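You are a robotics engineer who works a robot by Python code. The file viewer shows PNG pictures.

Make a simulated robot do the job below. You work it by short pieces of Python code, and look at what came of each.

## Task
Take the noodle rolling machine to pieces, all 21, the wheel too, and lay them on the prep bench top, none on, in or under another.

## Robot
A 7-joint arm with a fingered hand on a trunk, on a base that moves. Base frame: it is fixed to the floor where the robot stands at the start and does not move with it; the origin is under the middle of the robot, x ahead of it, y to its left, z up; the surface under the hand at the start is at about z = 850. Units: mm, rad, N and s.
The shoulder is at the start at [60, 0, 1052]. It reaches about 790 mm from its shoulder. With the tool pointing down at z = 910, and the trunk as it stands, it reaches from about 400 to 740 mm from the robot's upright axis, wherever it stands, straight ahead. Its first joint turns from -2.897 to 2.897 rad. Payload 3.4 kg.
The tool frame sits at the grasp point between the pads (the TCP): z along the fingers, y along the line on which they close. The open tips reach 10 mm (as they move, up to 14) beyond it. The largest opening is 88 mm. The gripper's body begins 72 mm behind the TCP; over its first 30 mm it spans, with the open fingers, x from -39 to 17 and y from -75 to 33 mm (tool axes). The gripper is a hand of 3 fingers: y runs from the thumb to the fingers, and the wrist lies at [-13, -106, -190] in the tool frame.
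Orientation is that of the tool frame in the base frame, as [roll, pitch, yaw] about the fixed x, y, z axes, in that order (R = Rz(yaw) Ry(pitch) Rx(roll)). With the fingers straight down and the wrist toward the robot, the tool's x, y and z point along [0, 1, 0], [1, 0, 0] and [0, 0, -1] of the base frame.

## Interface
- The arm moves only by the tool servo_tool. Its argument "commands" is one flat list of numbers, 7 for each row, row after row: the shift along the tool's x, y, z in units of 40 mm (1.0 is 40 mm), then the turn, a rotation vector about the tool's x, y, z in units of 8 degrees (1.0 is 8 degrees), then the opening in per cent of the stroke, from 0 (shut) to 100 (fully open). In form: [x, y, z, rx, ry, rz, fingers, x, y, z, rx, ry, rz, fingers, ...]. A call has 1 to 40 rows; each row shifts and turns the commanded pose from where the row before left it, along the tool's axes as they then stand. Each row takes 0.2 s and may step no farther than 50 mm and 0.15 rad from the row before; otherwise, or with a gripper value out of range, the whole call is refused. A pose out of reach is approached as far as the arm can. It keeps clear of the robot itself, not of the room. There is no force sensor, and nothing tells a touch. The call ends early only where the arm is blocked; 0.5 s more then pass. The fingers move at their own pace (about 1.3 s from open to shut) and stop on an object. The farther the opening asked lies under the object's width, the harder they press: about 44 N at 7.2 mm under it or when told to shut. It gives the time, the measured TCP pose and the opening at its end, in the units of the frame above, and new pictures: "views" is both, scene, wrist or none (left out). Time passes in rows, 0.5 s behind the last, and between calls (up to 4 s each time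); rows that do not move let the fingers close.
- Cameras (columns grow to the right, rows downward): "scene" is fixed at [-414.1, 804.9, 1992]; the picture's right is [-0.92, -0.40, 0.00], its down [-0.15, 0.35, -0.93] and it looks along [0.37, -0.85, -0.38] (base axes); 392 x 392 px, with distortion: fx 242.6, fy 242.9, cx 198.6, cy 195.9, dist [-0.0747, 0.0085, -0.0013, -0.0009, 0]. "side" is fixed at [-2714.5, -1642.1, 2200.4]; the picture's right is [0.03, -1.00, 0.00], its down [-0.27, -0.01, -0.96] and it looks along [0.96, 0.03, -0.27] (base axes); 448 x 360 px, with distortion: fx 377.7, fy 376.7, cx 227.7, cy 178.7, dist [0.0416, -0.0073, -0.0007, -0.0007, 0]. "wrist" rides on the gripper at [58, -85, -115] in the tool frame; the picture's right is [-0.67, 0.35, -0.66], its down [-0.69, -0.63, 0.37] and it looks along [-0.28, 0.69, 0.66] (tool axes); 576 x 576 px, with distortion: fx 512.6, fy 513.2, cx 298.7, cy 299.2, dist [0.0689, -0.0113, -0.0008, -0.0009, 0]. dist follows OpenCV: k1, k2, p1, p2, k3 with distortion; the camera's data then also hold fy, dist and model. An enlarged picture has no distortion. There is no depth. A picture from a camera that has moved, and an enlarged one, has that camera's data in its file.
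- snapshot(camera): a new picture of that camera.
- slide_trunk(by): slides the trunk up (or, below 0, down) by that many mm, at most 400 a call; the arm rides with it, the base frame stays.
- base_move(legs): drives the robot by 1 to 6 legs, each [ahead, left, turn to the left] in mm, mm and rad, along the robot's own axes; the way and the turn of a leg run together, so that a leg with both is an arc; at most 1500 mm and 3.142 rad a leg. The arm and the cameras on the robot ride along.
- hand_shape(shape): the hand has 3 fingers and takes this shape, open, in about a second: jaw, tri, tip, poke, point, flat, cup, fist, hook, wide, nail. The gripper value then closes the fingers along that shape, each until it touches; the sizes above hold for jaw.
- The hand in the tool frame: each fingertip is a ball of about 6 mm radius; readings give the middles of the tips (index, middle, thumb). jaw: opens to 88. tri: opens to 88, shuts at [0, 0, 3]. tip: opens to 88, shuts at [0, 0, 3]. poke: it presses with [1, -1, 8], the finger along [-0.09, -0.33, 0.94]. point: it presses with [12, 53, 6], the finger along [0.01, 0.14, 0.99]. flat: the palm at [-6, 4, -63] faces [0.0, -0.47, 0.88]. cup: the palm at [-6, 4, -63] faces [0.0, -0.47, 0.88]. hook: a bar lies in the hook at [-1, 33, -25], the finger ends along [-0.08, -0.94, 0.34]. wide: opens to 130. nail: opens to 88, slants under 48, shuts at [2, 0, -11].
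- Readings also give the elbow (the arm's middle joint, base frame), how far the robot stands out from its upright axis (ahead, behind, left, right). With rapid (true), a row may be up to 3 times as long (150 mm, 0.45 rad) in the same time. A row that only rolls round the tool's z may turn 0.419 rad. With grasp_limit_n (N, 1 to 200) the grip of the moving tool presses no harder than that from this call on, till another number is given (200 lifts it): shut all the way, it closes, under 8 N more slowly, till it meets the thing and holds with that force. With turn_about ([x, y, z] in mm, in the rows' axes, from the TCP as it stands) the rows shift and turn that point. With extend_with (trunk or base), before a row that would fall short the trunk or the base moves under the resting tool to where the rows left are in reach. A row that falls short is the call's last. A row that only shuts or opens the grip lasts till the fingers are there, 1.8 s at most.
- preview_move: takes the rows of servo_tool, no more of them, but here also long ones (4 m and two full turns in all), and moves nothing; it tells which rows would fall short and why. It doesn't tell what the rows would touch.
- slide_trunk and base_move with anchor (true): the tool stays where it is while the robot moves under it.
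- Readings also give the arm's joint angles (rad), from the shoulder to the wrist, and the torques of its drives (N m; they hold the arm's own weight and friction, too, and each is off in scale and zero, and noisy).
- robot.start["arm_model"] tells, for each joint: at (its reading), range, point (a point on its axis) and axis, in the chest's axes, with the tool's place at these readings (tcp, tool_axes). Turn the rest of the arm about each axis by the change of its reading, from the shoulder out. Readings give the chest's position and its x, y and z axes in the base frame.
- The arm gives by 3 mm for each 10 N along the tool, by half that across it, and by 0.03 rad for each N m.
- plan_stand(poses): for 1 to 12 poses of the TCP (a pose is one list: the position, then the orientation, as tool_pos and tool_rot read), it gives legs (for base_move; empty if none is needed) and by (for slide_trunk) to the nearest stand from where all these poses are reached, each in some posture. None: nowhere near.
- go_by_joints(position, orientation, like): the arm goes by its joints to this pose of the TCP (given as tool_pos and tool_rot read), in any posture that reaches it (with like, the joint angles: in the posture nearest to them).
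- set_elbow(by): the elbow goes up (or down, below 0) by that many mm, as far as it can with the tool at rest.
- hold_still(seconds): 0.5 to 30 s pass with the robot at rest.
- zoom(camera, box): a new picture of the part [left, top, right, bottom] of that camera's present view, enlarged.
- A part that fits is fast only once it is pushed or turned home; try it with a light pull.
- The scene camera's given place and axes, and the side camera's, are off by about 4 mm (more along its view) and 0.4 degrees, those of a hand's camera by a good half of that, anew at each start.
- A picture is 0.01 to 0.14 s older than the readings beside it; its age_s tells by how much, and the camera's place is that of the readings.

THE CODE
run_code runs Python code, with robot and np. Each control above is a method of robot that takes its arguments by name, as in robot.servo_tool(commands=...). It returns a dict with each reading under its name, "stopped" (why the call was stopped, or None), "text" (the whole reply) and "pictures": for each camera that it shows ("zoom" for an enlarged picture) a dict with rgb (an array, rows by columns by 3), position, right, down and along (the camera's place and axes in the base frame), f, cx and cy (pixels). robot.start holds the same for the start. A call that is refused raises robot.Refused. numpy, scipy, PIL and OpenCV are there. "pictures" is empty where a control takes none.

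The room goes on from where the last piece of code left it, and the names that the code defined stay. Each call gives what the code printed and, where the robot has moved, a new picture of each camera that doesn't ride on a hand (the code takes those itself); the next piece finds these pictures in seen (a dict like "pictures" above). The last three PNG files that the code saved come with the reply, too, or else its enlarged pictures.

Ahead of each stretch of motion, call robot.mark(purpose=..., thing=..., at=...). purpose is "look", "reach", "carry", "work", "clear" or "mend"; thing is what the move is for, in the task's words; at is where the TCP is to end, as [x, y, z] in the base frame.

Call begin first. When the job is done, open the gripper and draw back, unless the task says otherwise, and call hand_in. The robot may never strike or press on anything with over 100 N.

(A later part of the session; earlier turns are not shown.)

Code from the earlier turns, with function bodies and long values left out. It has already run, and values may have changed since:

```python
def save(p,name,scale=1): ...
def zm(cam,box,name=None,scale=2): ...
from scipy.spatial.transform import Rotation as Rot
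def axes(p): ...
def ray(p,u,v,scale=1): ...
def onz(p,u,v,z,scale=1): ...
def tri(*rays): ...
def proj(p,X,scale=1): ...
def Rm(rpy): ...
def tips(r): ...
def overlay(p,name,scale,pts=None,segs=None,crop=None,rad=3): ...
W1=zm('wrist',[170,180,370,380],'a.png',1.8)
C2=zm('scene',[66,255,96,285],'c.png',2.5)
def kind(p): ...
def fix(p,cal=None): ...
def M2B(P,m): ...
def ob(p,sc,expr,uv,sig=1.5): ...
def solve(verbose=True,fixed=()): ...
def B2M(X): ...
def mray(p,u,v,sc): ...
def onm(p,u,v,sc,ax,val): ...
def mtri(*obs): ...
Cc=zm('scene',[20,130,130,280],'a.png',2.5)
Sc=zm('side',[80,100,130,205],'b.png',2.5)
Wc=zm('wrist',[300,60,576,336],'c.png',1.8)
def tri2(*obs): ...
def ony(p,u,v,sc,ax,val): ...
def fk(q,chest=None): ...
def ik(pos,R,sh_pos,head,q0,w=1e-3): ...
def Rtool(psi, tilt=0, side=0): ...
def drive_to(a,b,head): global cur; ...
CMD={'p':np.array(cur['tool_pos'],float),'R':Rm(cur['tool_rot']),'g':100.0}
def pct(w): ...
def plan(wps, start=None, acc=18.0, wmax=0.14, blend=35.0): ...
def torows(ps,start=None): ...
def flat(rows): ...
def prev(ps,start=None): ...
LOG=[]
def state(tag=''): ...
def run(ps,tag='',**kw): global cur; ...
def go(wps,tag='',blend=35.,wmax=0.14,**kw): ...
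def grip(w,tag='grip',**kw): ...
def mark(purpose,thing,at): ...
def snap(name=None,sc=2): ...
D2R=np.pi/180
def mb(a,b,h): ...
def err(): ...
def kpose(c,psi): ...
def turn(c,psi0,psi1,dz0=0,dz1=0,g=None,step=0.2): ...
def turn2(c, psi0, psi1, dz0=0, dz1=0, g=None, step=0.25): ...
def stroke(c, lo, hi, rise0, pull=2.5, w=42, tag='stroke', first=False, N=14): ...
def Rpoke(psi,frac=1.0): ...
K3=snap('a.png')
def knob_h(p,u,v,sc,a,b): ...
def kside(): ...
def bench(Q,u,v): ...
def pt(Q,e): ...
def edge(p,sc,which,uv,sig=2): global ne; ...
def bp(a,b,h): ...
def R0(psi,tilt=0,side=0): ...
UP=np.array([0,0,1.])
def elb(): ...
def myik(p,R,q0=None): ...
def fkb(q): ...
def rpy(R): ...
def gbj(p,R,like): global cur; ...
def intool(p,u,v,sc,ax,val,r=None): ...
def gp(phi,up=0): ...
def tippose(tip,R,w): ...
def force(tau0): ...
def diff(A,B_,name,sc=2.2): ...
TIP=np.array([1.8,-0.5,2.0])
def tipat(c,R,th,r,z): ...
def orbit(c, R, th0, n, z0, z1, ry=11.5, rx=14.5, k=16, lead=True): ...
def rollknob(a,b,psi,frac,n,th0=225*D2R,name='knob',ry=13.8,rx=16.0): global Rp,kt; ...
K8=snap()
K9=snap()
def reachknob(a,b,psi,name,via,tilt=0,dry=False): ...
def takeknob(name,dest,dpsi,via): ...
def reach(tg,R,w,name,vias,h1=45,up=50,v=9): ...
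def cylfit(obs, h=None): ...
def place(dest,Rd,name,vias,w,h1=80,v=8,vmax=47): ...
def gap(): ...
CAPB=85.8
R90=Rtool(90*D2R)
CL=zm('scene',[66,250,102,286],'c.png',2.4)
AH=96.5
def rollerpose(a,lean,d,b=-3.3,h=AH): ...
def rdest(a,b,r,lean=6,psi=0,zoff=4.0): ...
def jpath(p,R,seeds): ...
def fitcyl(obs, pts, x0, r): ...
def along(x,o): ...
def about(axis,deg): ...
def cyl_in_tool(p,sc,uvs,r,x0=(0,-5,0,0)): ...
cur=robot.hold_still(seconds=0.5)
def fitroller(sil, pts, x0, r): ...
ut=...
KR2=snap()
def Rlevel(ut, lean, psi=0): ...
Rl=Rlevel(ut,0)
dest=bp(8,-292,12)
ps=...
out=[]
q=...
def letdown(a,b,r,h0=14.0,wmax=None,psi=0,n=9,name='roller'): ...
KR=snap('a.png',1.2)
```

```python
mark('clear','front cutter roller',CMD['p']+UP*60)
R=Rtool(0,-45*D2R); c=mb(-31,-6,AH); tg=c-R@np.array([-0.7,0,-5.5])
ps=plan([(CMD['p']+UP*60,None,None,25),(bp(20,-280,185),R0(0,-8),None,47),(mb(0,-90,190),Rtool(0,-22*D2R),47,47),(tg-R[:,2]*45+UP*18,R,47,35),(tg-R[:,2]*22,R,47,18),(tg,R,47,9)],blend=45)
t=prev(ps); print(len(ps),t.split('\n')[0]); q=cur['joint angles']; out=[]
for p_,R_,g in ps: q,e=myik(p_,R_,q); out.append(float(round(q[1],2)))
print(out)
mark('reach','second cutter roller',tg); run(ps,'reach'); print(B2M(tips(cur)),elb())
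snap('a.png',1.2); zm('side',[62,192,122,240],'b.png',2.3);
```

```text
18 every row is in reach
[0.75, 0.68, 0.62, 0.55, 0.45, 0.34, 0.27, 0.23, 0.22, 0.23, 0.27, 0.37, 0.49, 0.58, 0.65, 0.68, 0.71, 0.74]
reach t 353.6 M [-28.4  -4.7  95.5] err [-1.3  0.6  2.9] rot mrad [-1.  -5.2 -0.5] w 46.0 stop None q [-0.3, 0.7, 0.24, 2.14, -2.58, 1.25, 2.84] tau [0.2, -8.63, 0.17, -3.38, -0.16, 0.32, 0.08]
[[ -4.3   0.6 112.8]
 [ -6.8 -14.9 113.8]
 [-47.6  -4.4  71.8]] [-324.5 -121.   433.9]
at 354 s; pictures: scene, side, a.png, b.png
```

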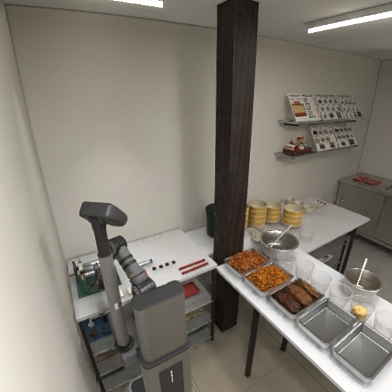

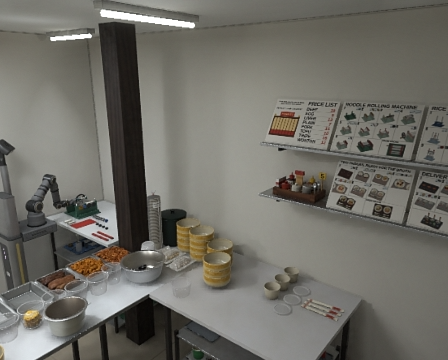

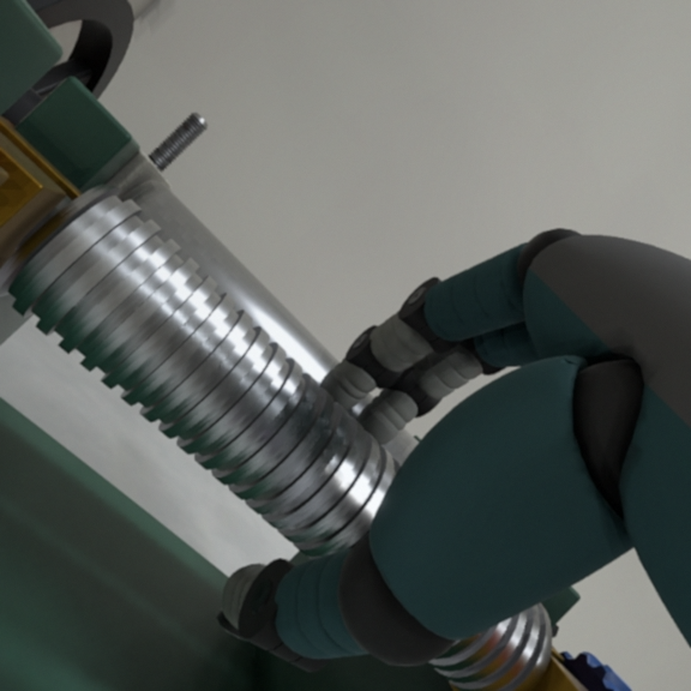

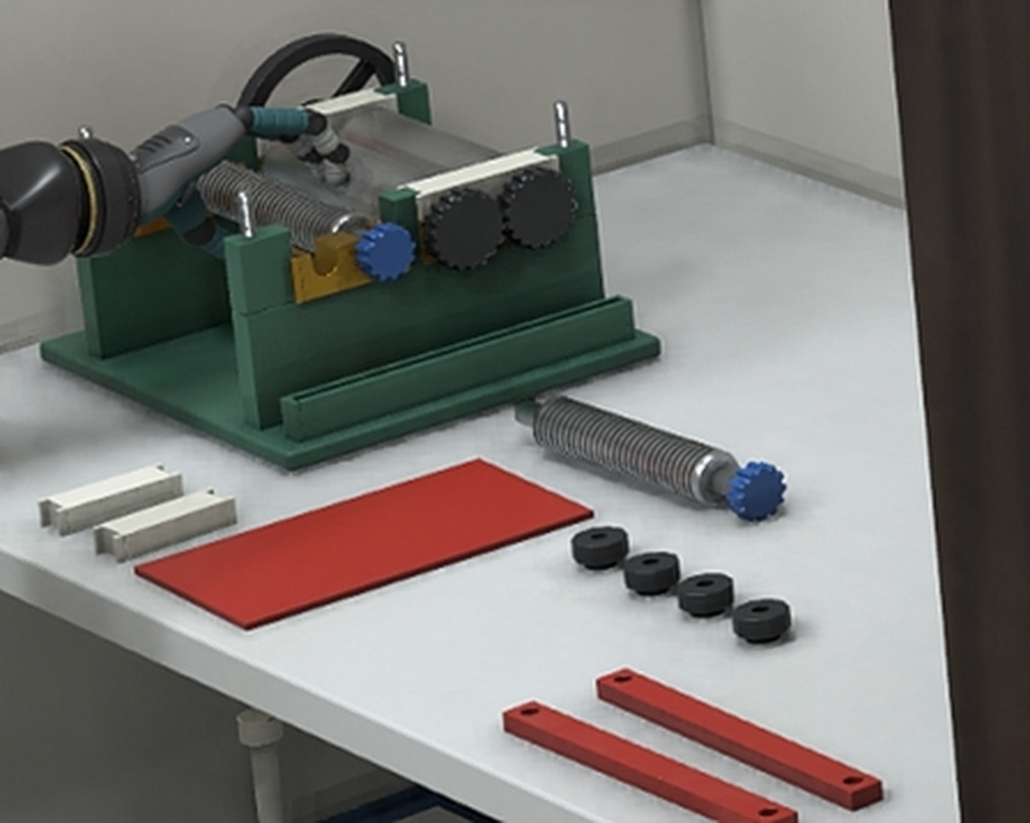

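```python
TAU0=np.array(cur['joint torques'])
mark('carry','second cutter roller',bp(72,-292,14))
p=CMD['p']; R2=Rtool(0,-40*D2R)
ps=[(p,R,0.)]+plan([(p+UP*14,None,0,4),(mb(-22,-6,138),R2,0,7)],start=dict(CMD,g=0.),blend=5)
run(ps,'lift',grasp_limit_n=200); print(cur['fingertips'],force(TAU0))
KR=snap('a.png',1.5); SR=zm('side',[62,188,98,217],'b.png',2.4); CR=zm('scene',[76,256,116,296],'c.png',2.0)
```

```text
lift t 357.1 M [-21.9  -5.  138. ] err [ 0.1  1.  -0. ] rot mrad [ 2.  -0.5  0.5] w 4.2 stop None q [-0.26, 0.5, 0.28, 2.16, -2.48, 1.0, 2.73] tau [-0.14, -12.86, 0.78, -6.5, -0.71, 1.65, 0.12]
[[4.6, -0.5, -0.9], [-9.2, -1.4, -1.4], [-0.4, 1.1, -2.2]] [0.3 0.9 7.9]
at 357 s; pictures: scene, side, a.png, b.png, c.png
```

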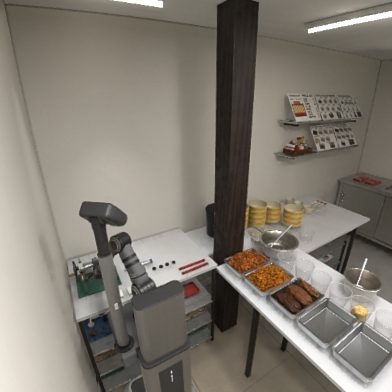

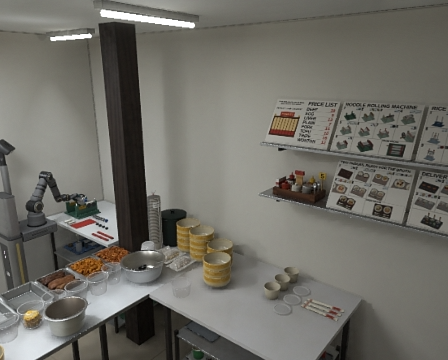

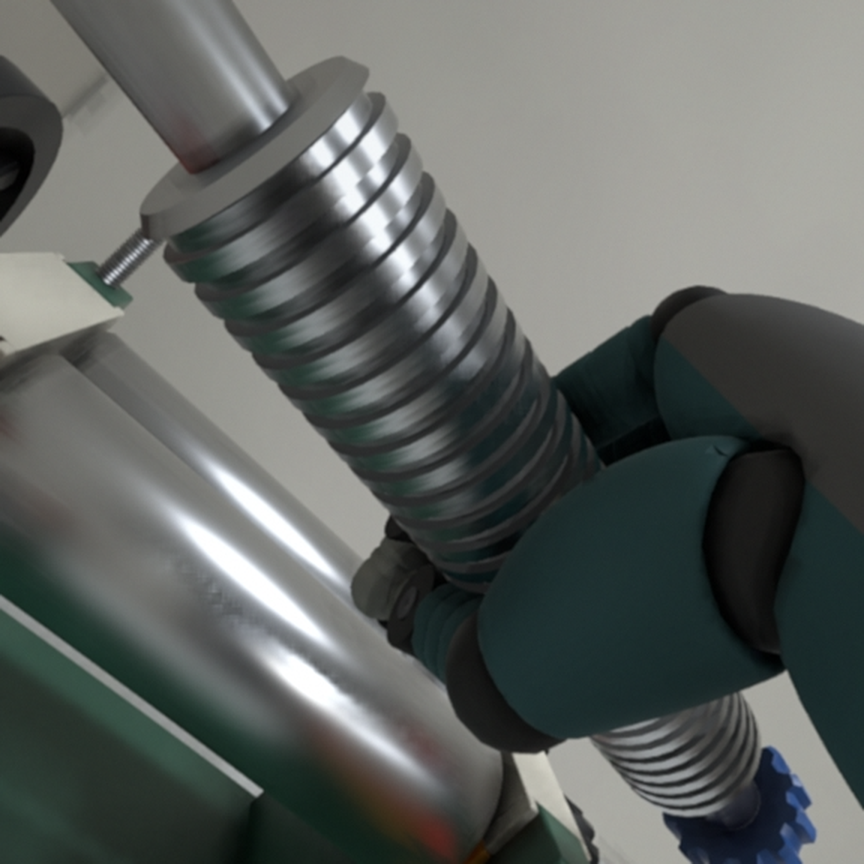

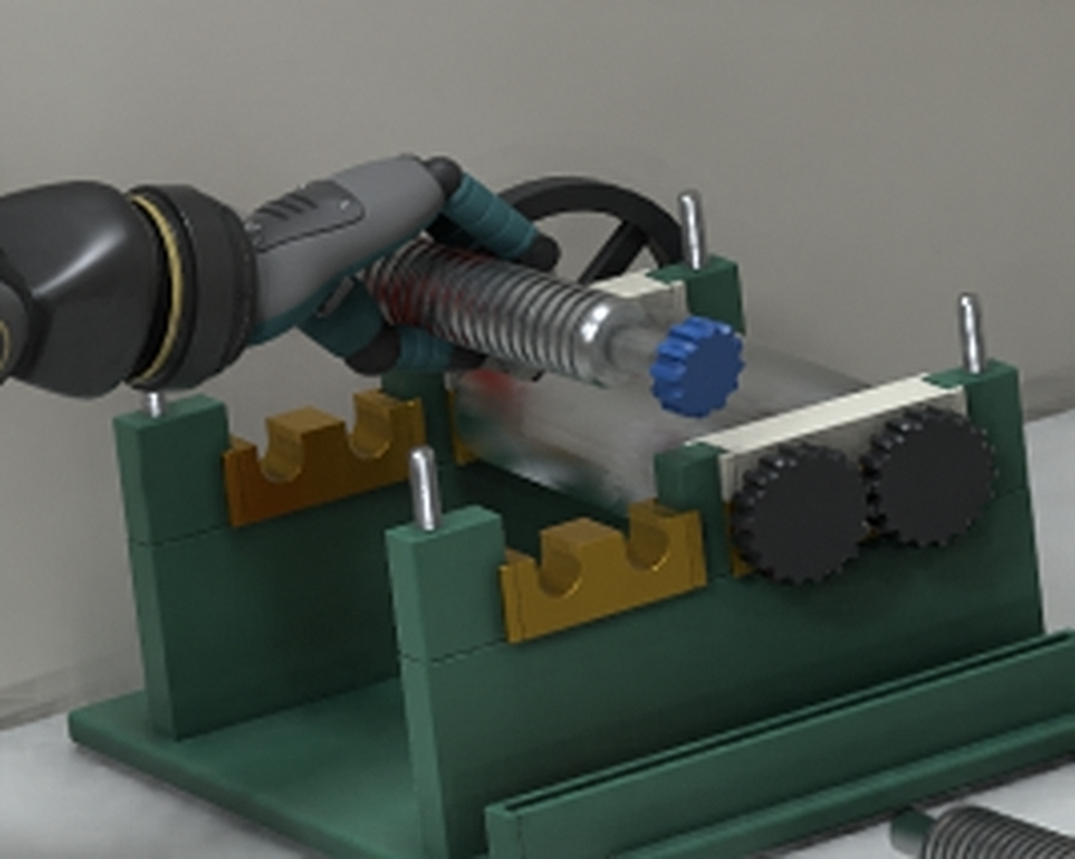

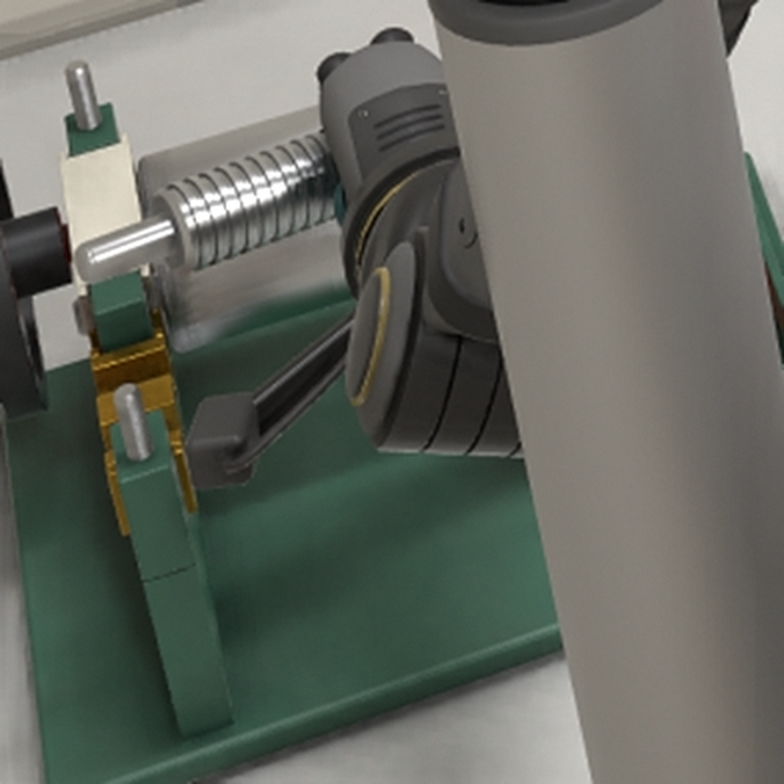

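```python
ct,ut=fitroller([(KR,390,105,1.5),(KR,480,258,1.5),(KR,598,460,1.5),(KR,165,262,1.5),(KR,300,412,1.5),(KR,440,572,1.5),(KR,755,720,1.5),(CR,185,183,2.0),(CR,320,134,2.0),(CR,195,268,2.0),(CR,333,221,2.0),(SR,500,258,2.4),(SR,520,364,2.4)],[((SR,704,369,2.4),-110),((CR,84,264,2.0),99)],[-45,-5,165,-0.2,0],15.3)
def carryroller(ut,a,b,name,hh=180,psi=0,v=32):
    Rl=Rlevel(ut,0,psi); dest=bp(a,b,32); m=B2M(CMD['p'])
    ps=plan([(mb(m[0]+18,m[1]-12,hh-8),Rlevel(ut,28),None,14),(mb(max(45,m[0]+20),-150,hh),Rlevel(ut,10),None,v),(bp(a,b,hh-8),Rl,None,v),(dest+UP*22,Rl,None,26),(dest,Rl,None,12)],blend=45,wmax=0.1)
    t=prev(ps); print(len(ps),t.split('\n')[0]); assert t.startswith('every'),t
    mark('carry',name,bp(a,b,12)); run(ps,'carry'); print(cur['fingertips'],B2M(tips(cur)))
assert abs(ut[0])>0.85 and abs(ct[0])<25
carryroller(ut,74,-292,'second cutter roller')
KR=snap('a.png',1.2); SR=zm('side',[75,197,120,233],'b.png',2.2); CR=zm('scene',[115,240,160,285],'c.png',2.2)
```

```text
M [-43.5  -4.5 168.8] [-0.288, 0.949, 0.125] res [-0.3 -0.2 -0.2 -0.3 -0.5 -0.6  0.2 -1.5 -1.3 -1.6 -0.2 -0.4  0.2  0.1 -0.2 -0.4  0.1 -0.1  0.2] 
tool [  0.6   3.3 -37.5] [0.95, -0.141, -0.28]
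20 every row is in reach
carry t 362.3 M [  75.8 -292.2   28.1] err [ 1.8 -0.2  0.1] rot mrad [ 1.3 -0.8  1.1] w 3.5 stop None q [0.23, 0.92, 0.15, 1.37, -1.11, 0.38, 0.86] tau [-0.28, -17.48, 0.55, -7.4, -0.53, -0.48, 0.1]
[[4.9, -1.0, -0.1], [-9.2, -1.4, -1.4], [-0.4, 1.1, -2.2]] [[  75.4 -287.4   26.8]
 [  73.2 -300.4   32. ]
 [  76.9 -292.2   30.3]]
at 362 s; pictures: scene, side, a.png, b.png, c.png
```

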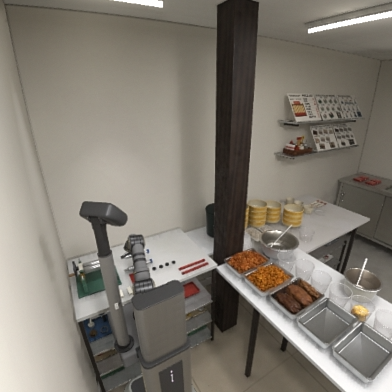

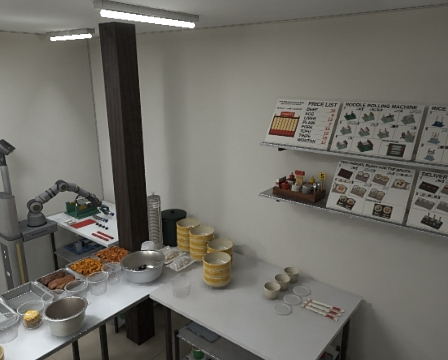

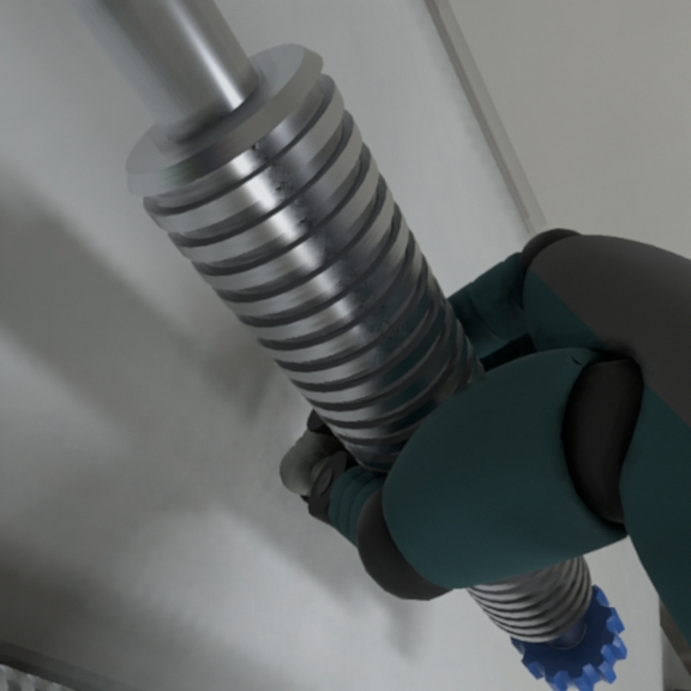

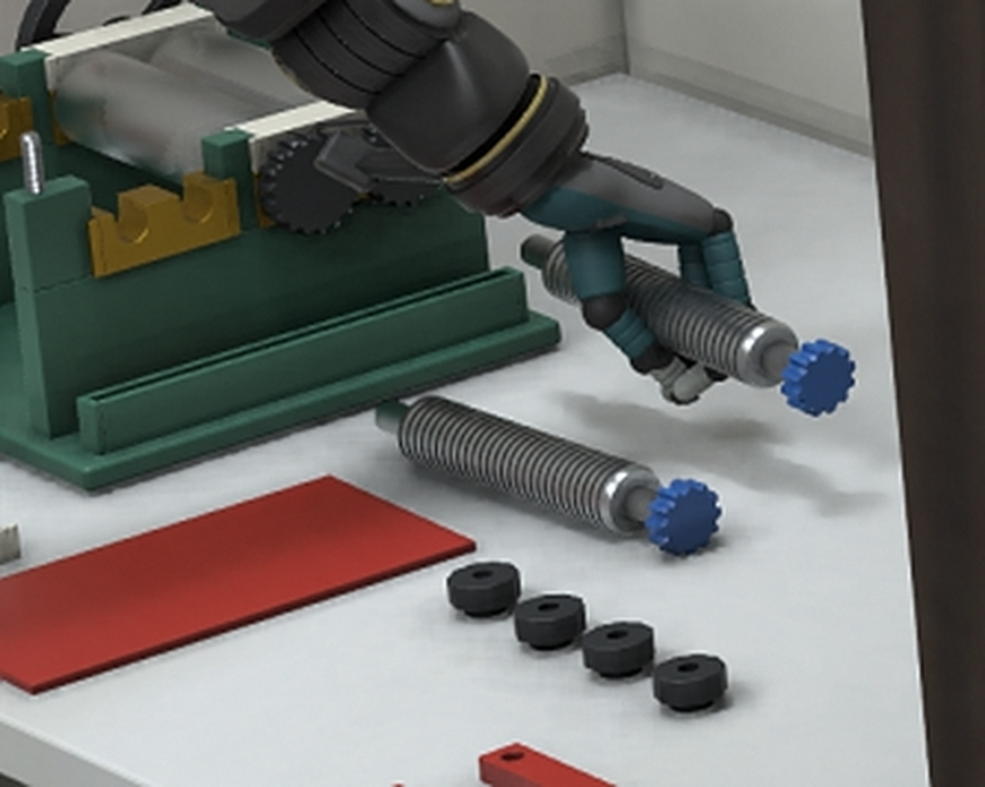

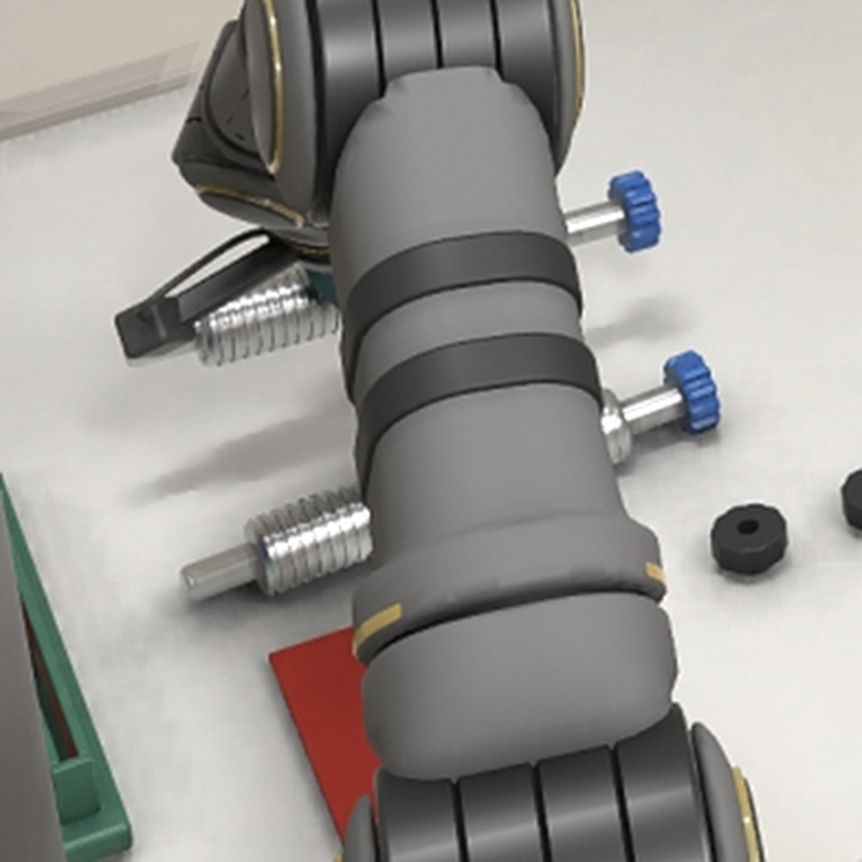

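```python
letdown(74,-292,15.3)
snap('a.png',1.0)
mark('clear','second cutter roller',CMD['p']+UP*60)
tg=mb(-48,-CAPB,90.5)
ps=plan([(CMD['p']+UP*55,None,None,25),(bp(20,-250,185),R0(35),None,47),(tg+UP*70,R90,36,47),(tg+UP*30,R90,36,22),(tg,R90,36,12)],blend=45)
t=prev(ps); print(len(ps),t.split('\n')[0]); assert t.startswith('every')
mark('reach','front right bearing block',tg); run(ps,'reach'); TAU0=np.array(cur['joint torques'])
grip(0,grasp_limit_n=25); print(cur['fingertips'])
dest=bp(-205,-53,12.0); mark('carry','front right bearing block',dest)
go([(tg+UP*50,None,None,9)],'lift'); print(cur['fingertips'],gap(),force(TAU0))
snap('b.png',1.2); zm('side',[62,192,122,240],'c.png',2.3);
```

```text
letdown t 365.3 M [  73.9 -292.1    9.6] err [-0.1 -0.1  1.6] rot mrad [-4.  -3.6  2.5] w 41.8 stop None q [0.66, 1.06, 0.6, 1.34, -0.92, 0.3, 0.34] tau [-0.18, -12.62, 2.97, -4.27, -0.04, -0.47, 0.08]
[[4.7, 28.4, 2.8], [-9.3, 28.2, 3.2], [0.4, -27.8, 2.9]]
19 every row is in reach
reach t 370.3 M [-48.5 -85.2  92.8] err [-0.5  0.6  2.3] rot mrad [-5.6 -1.  -0.3] w 36.5 stop None q [0.82, 1.31, 1.38, 1.46, -0.71, 1.08, -1.13] tau [-0.6, -9.91, 5.63, -1.92, 0.35, -0.14, 0.03]
grip t 371.8 M [-48.4 -84.7  92.9] err [-0.4  1.1  2.4] rot mrad [-4.6 -3.  -3.3] w 16.1 stop None q [0.82, 1.31, 1.38, 1.46, -0.71, 1.08, -1.13] tau [0.24, -10.77, 5.2, -1.08, 0.29, 0.54, 0.03]
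[[11.0, 13.1, 3.1], [-7.6, 13.9, 3.4], [1.2, -15.7, 1.6]]
lift t 373.9 M [-47.2 -83.9 140.9] err [0.8 1.9 0.4] rot mrad [ 4.6 -0.  -0.3] w 14.1 stop None q [0.82, 1.23, 1.44, 1.43, -0.64, 1.16, -1.11] tau [0.84, -11.24, 6.37, -2.46, 0.46, -0.16, 0.13]
[[8.0, 10.8, 3.1], [-7.9, 14.9, 4.3], [1.2, -14.8, 2.2]] 27.650000000000002 [-0.3 -2.5  3.9]
at 374 s; pictures: scene, side, a.png, b.png, c.png
```

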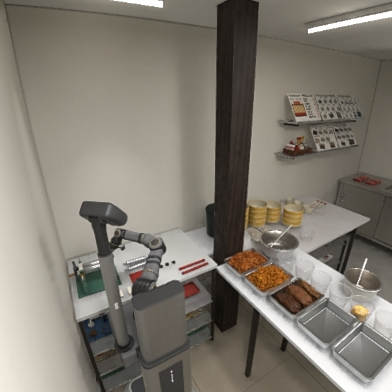

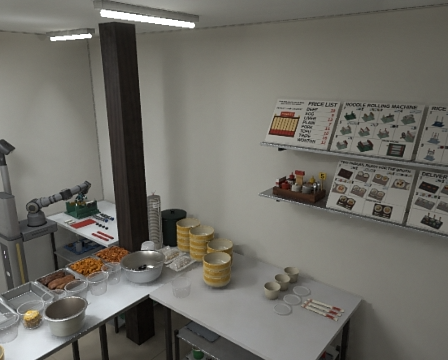

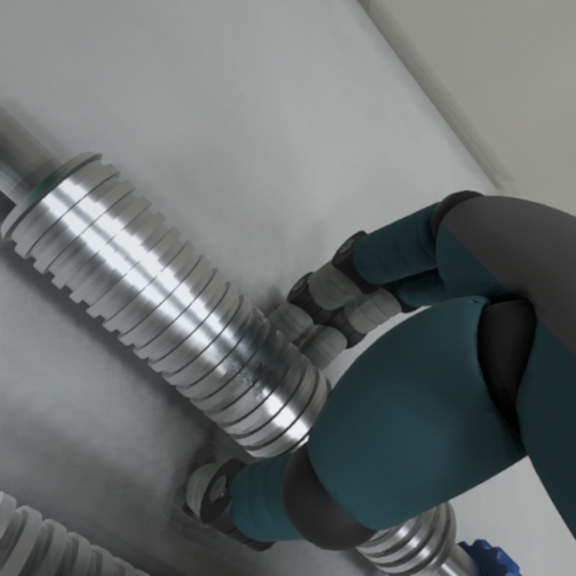

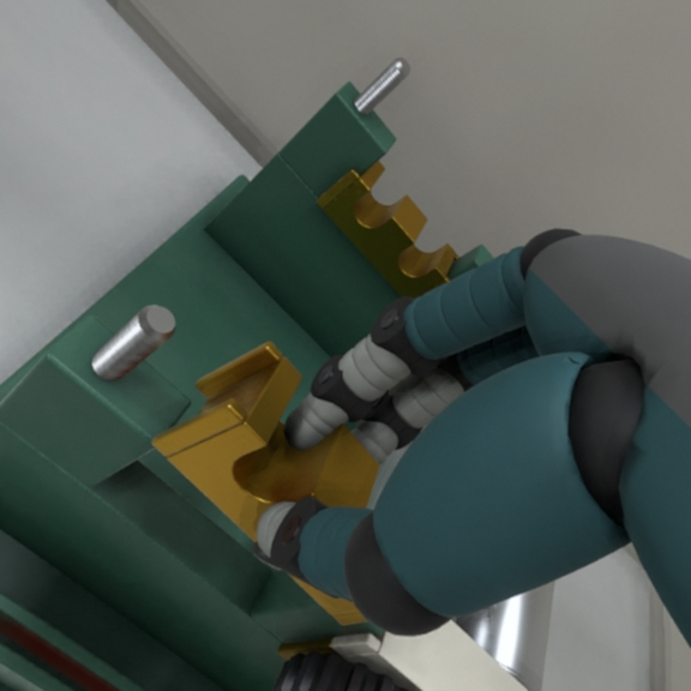

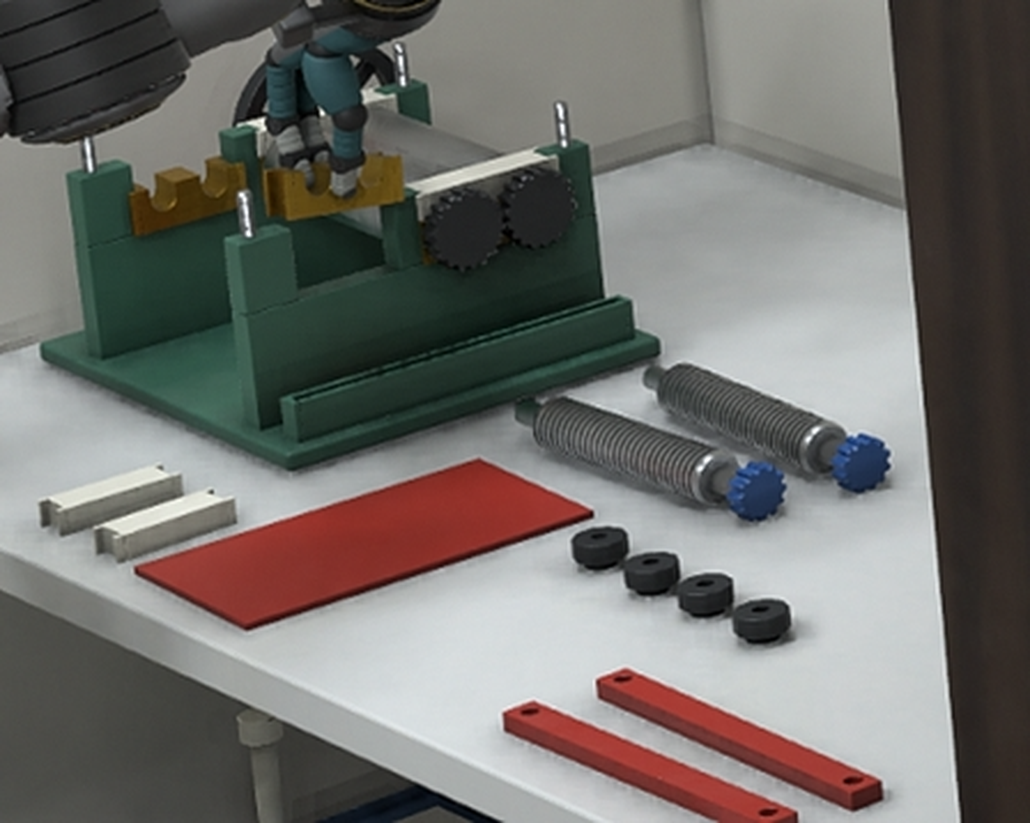

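```python
dest=bp(-205,-53,14.0)
place(dest,R90,'front right bearing block',[(mb(-50,-70,172),None,None,22),(mb(-165,-52,172),None,None,35)],36,vmax=35)
snap('a.png',1.2); print(elb())
```

```text
13 every row is in reach
place t 376.9 M [-205.5  -52.8   15.9] err [-0.5  0.2  5.9] rot mrad [ 4.6 -5.  -3.3] w 14.2 stop None q [1.07, 1.18, 1.23, 2.21, -0.86, 0.56, -0.91] tau [-0.24, -6.05, 1.74, -1.09, -0.5, 0.09, -0.1]
[[7.2, 11.4, 2.3], [-6.9, 14.4, 3.5], [2.9, -16.0, 1.8]]
open t 378.2 M [-204.3  -52.9   11. ] err [0.7 0.1 1. ] rot mrad [ 2.6 -1.  -2.3] w 37.0 stop None q [1.06, 1.18, 1.22, 2.21, -0.86, 0.56, -0.91] tau [-0.25, -7.41, 4.83, -0.88, 0.2, -0.29, 0.09]
[-351.2 -384.2  345.1]
at 378 s; pictures: scene, side, a.png
```

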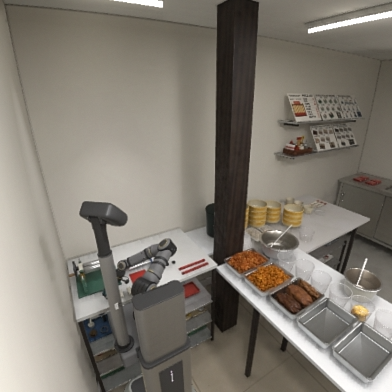

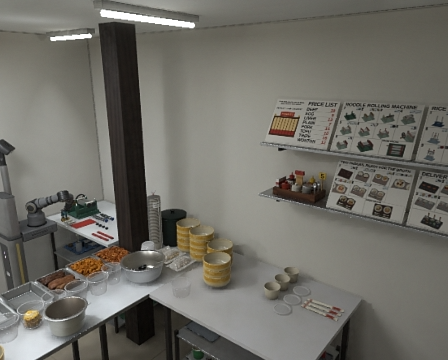

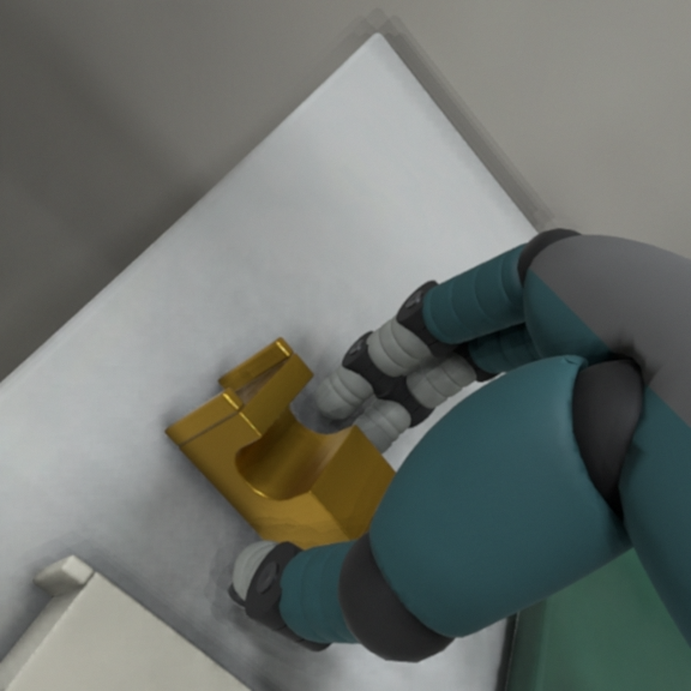

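```python
tg=mb(-48.3,CAPB,87.5)
reach(tg,R90,36,'front left bearing block',[(mb(-195,-30,150),None,None,47),(mb(-130,40,200),None,None,47)],h1=80,v=12)
grip(0,grasp_limit_n=22); print(cur['fingertips'])
dest=bp(-205,6,10.5); mark('carry','front left bearing block',dest)
go([(tg+UP*50,None,None,9)],'lift'); print(cur['fingertips'],gap(),elb())
snap('b.png',1.2); zm('scene',[66,250,102,286],'c.png',2.2);
```

```text
14 every row is in reach
reach t 381.5 M [-47.6  86.7  88.9] err [0.7 0.9 1.4] rot mrad [ 2.6 -1.  -2.3] w 37.0 stop None q [0.35, 1.28, 1.28, 1.26, -0.7, 0.93, -0.9] tau [-0.07, -11.03, 5.22, -1.91, 0.27, -0.37, 0.04]
grip t 383.0 M [-47.7  86.7  88.6] err [0.6 0.9 1.1] rot mrad [ 0.6 -1.  -2.3] w 17.2 stop None q [0.35, 1.28, 1.28, 1.27, -0.7, 0.93, -0.9] tau [-0.28, -11.37, 5.86, -2.58, 0.32, -0.24, 0.03]
[[4.4, 13.5, 2.7], [-9.6, 13.0, 3.6], [-0.2, -16.6, 1.9]]
lift t 384.9 M [-47.8  86.  138.3] err [0.5 0.2 0.8] rot mrad [ 2.6  1.  -2.3] w 15.7 stop None q [0.34, 1.2, 1.32, 1.23, -0.65, 1.01, -0.88] tau [-0.52, -12.68, 6.24, -3.16, 0.56, -0.35, 0.05]
[[5.7, 11.4, 2.8], [-8.0, 12.5, 3.5], [-0.2, -16.6, 1.9]] 28.55 [-261.9 -234.3  342.9]
at 385 s; pictures: scene, side, b.png, c.png
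```

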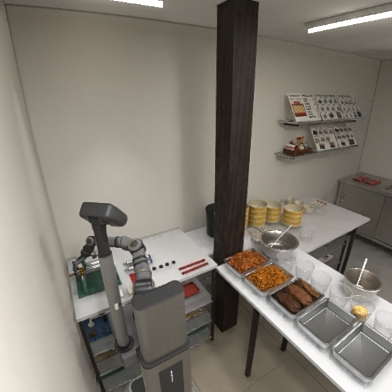

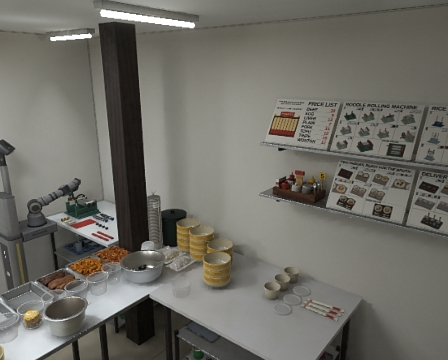

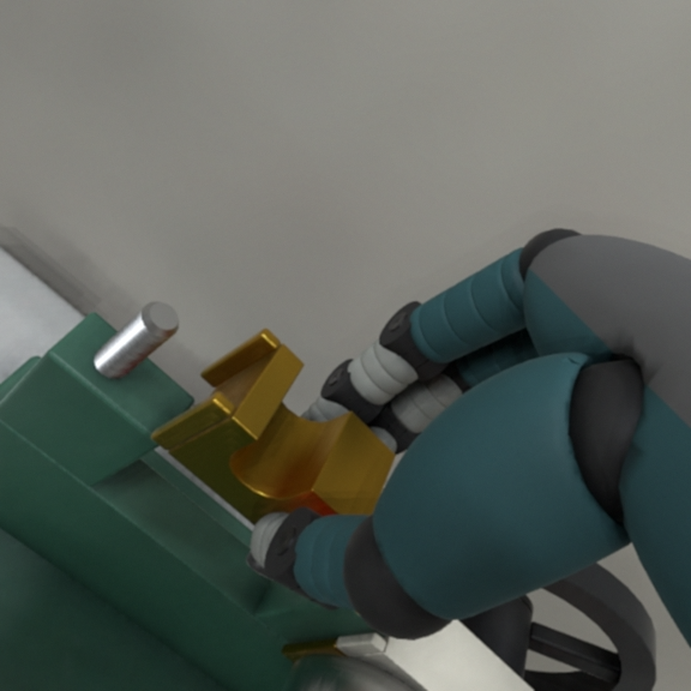

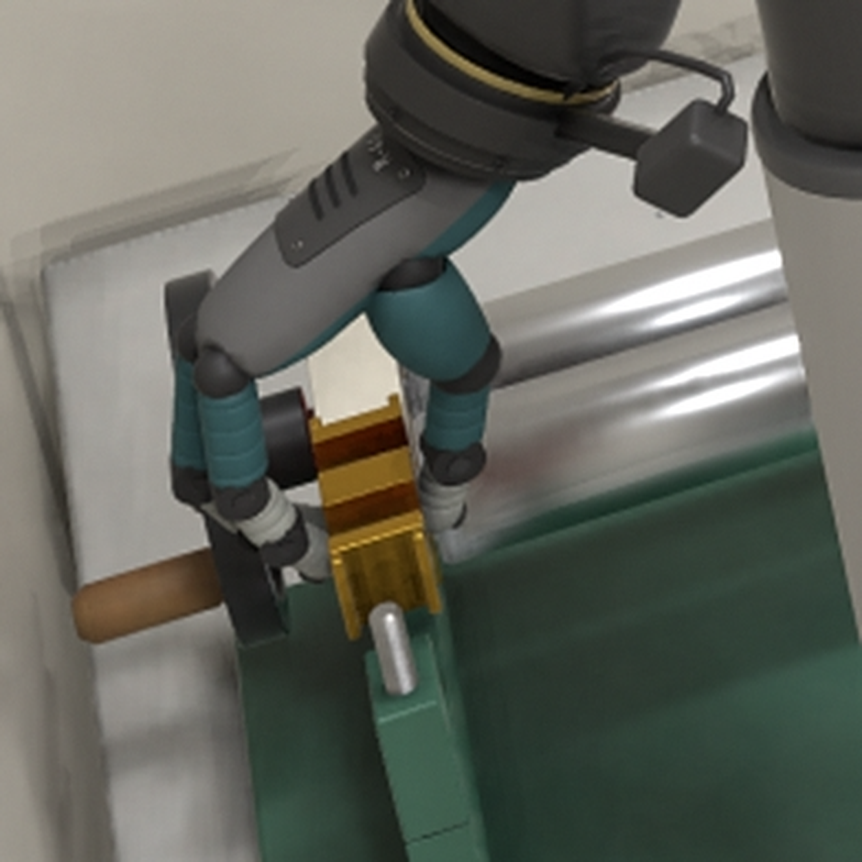

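```python
place(dest,R90,'front left bearing block',[(mb(-52,62,170),None,None,22),(mb(-170,15,170),None,None,35)],36,vmax=35)
snap('a.png',1.0)
CW=zm('scene',[66,255,96,285]); SW=zm('side',[72,188,100,210])
def circ(a,h,r,b): return [mb(a+r*np.sin(t),b,h+r*np.cos(t)) for t in np.linspace(0,2*np.pi,49)]
def wheelsegs(Ro=52,Ri=42,b0=117.5,b1=129.5,rh=13,h0=100,h1=133,cr=(46,160),c1=170):
    s=[circ(64,AH,Ro,b0),circ(64,AH,Ro,b1),circ(64,AH,Ri,b0),circ(64,AH,rh,h0),circ(64,AH,rh,h1)]
    ca,ch=64+cr[0]*np.sin(cr[1]*D2R),AH+cr[0]*np.cos(cr[1]*D2R)
    return s+[circ(ca,ch,7.5,c1)]
overlay(fix(CW),'b.png',2.5,None,wheelsegs()); overlay(fix(K8),'c.png',1.5,None,wheelsegs())
```

```text
14 every row is in reach
place t 388.4 M [-203.3    7.     7.8] err [1.7 1.  1.3] rot mrad [ 2.6 -1.  -2.3] w 15.4 stop None q [0.81, 1.11, 1.15, 2.15, -0.84, 0.42, -0.77] tau [-0.38, -7.99, 5.22, -1.61, 0.22, -0.55, 0.11]
[[4.2, 12.7, 3.0], [-8.0, 12.5, 3.5], [2.0, -17.2, 2.4]]
open t 389.7 M [-204.3    7.3    8.3] err [0.7 1.3 1.8] rot mrad [ 2.6 -1.  -2.3] w 34.5 stop None q [0.81, 1.11, 1.15, 2.16, -0.84, 0.42, -0.77] tau [-0.03, -7.22, 4.86, -1.48, 0.14, -0.35, 0.06]
at 390 s; pictures: scene, side, a.png, b.png, c.png
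```

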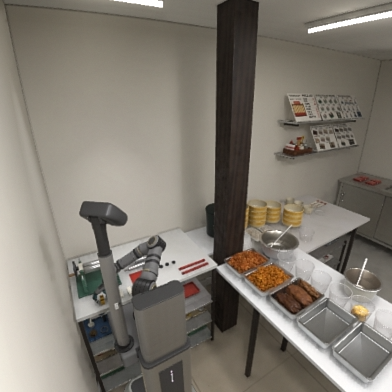

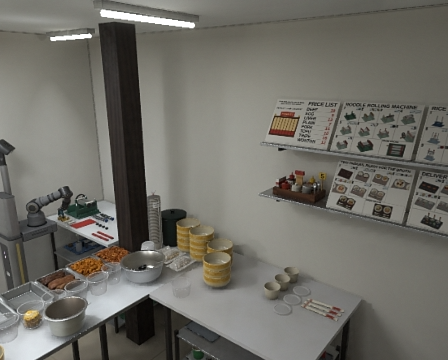

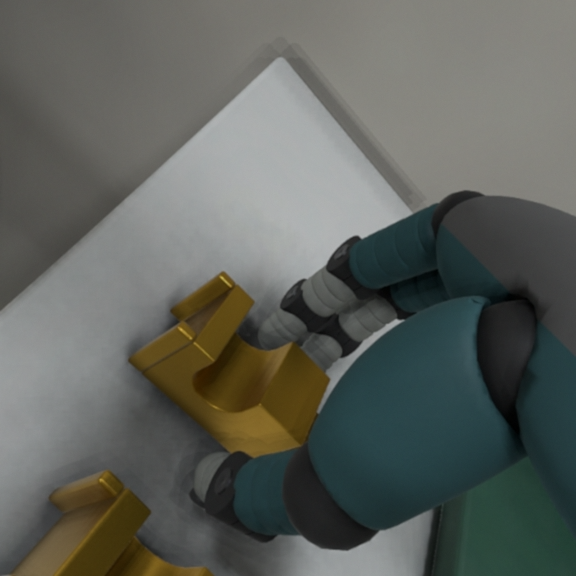

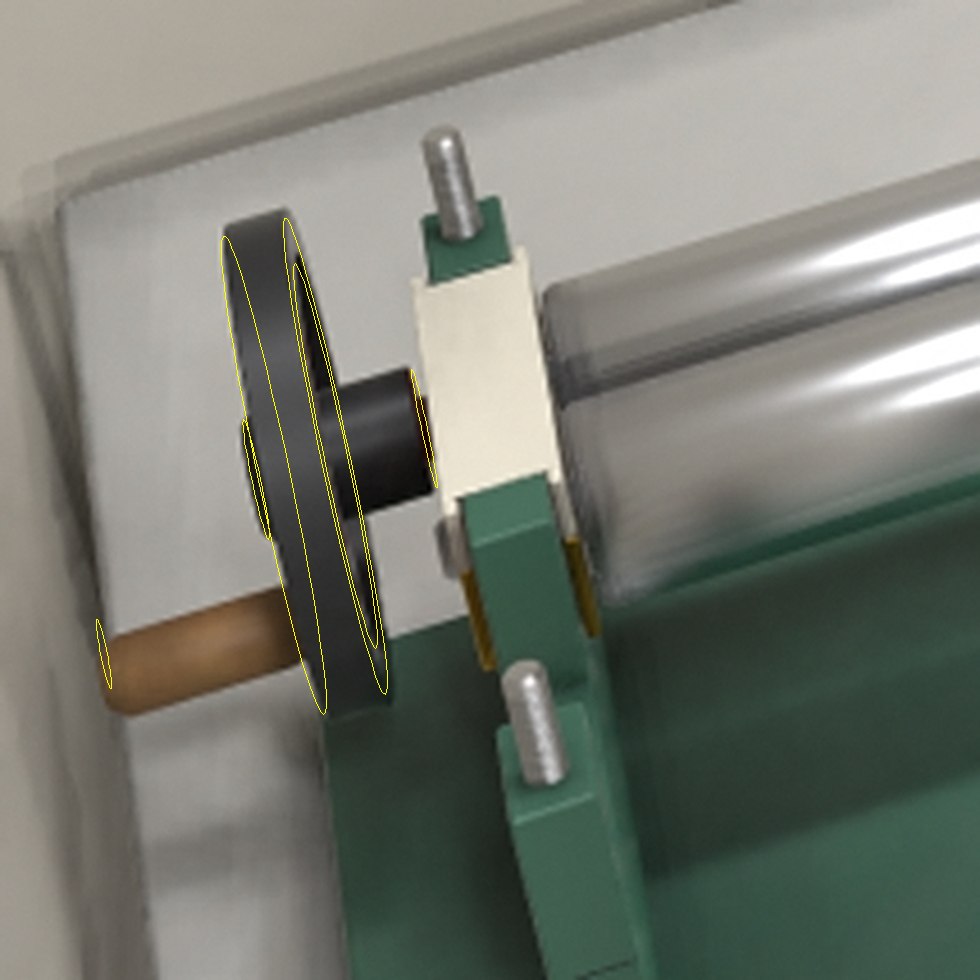

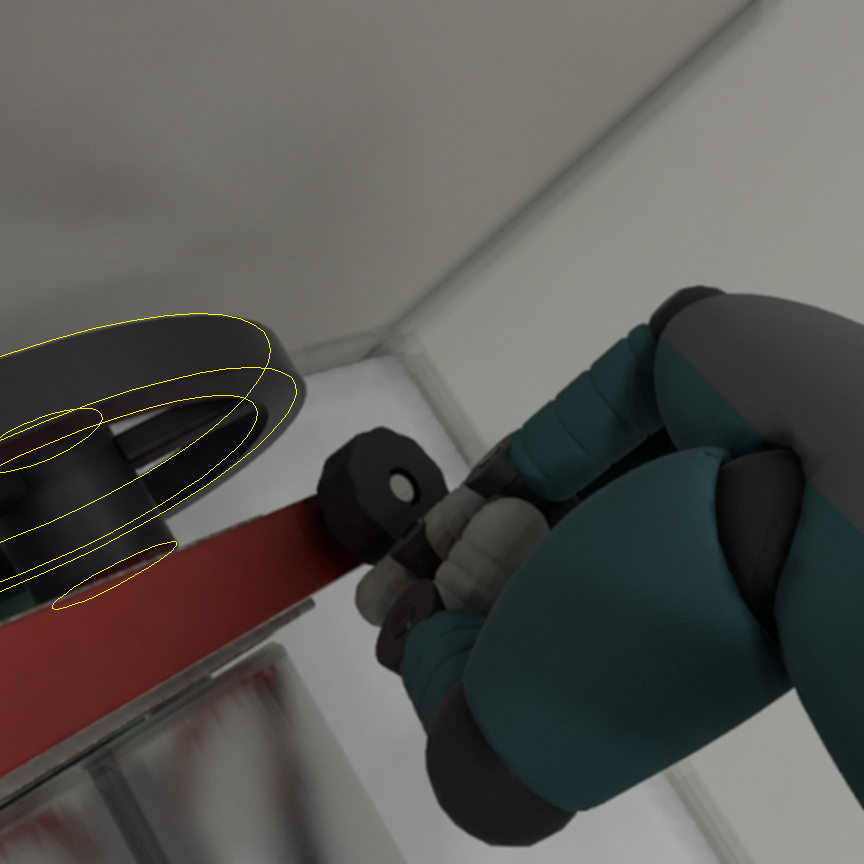

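```python
rr=[r for r in LOG if abs(r['time_s']-308.9)<0.06][0]
for nm,uv,x in [('i tip',(330,605),4.6),('i DIP',(293,587),7),('i PIP',(247,540),10),('i PIP out',(217,540),10),('i MCP',(240,395),12),('i MCP out',(208,395),12),('m PIP',(198,520),-16),('m PIP out',(177,515),-16),('t tip',(475,555),1.8),('t IP',(492,500),0),('t IP out',(522,498),0),('t MCP out',(538,380),0)]:
    print(nm,intool(CL,*uv,2.4,0,x,rr))
print(rr['fingertips'])
print('wall',tri2((Cc,205,0,2.5),(Cc,330,460,2.5),(Cc,420,790,2.5),(Sc,468,0,2.5),(Sc,510,460,2.5),(Sc,546,840,2.5),(Wc,1030,97,1.8),(Wc,500,425,1.8),(K8,755,0,1.5),(K8,450,265,1.5),(K3,497,0,2),(K3,375,170,2)))
print('crank',mtri((C2,112,692,2.5),(W1,466,180,1.8),(K9,446,383,1.5)),onm(CW,102,680,2.5,0,80))
```

```text
i tip [ 4.6 17.8  1.8]
i DIP [ 7.  24.4 -8.5]
i PIP [ 10.   31.2 -28.2]
i PIP out [ 10.   37.5 -30.9]
i MCP [ 12.   24.7 -71.3]
i MCP out [ 12.   31.2 -74. ]
m PIP [-16.   42.3 -20.3]
m PIP out [-16.   46.4 -23.6]
t tip [  1.8 -15.9   2.5]
t IP [  0.  -22.5 -10.8]
t IP out [  0.  -29.2  -8.7]
t MCP out [  0.  -38.9 -41.9]
[[4.6, 15.5, 3.1], [-8.5, 14.4, 3.7], [1.8, -15.2, 1.9]]
wall (array([360.7, 196.1]), [-0.3, -0.3, -0.6, -1.9, 0.5, 1.1, -1.2, 0.3, -1.0, 3.7, 0.3, -0.6])
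crank (array([ 73.8, 168. ,  47.9]), [1.9, 2.8, 3.4]) [ 80.  171.7  46.7]
at 390 s; pictures: none, as the robot has not moved
```

```python
print(TIP)
print({k:v for k,v in cur.items() if k not in ('pictures','text')})
p1=zm('side',[62,192,122,240],'a.png',2)
p2=zm('scene',[60,225,170,310],'b.png',2)
p3=snap('c.png',1.5)
```

```text
[ 1.8 -0.5  2. ]
{'stopped': None, 'time_s': 389.7, 'tool_pos': [564.1, 39.4, 862.3], 'tool_rot': [3.139, 0.001, 2.483], 'width': 34.5, 'shape': 'jaw', 'fingertips': [[6.0, 24.1, 3.7], [-8.8, 24.3, 3.8], [0.0, -25.2, 1.3]], 'joint angles': [0.81, 1.11, 1.152, 2.159, -0.841, 0.421, -0.77], 'joint torques': [-0.03, -7.22, 4.86, -1.48, 0.14, -0.35, 0.06], 'elbow': [266.7, -167.1, 1216.7], "joints allow a turn about the tool's z of": [6.283, -2.967], 'trunk travel left (down, up)': [-585.0, 5.0], 'robot x, y, heading': [154.9, 101.3, -0.62], 'stands out': [431.0, 271.0, 273.0, 281.0], 'chest position': [154.5, 101.8, 1112.6], 'chest axes': [[0.8119, -0.5838, 0.0002], [0.5838, 0.8119, -0.0004], [0.0001, 0.0004, 1.0]]}
at 390 s; pictures: a.png, b.png, c.png
```

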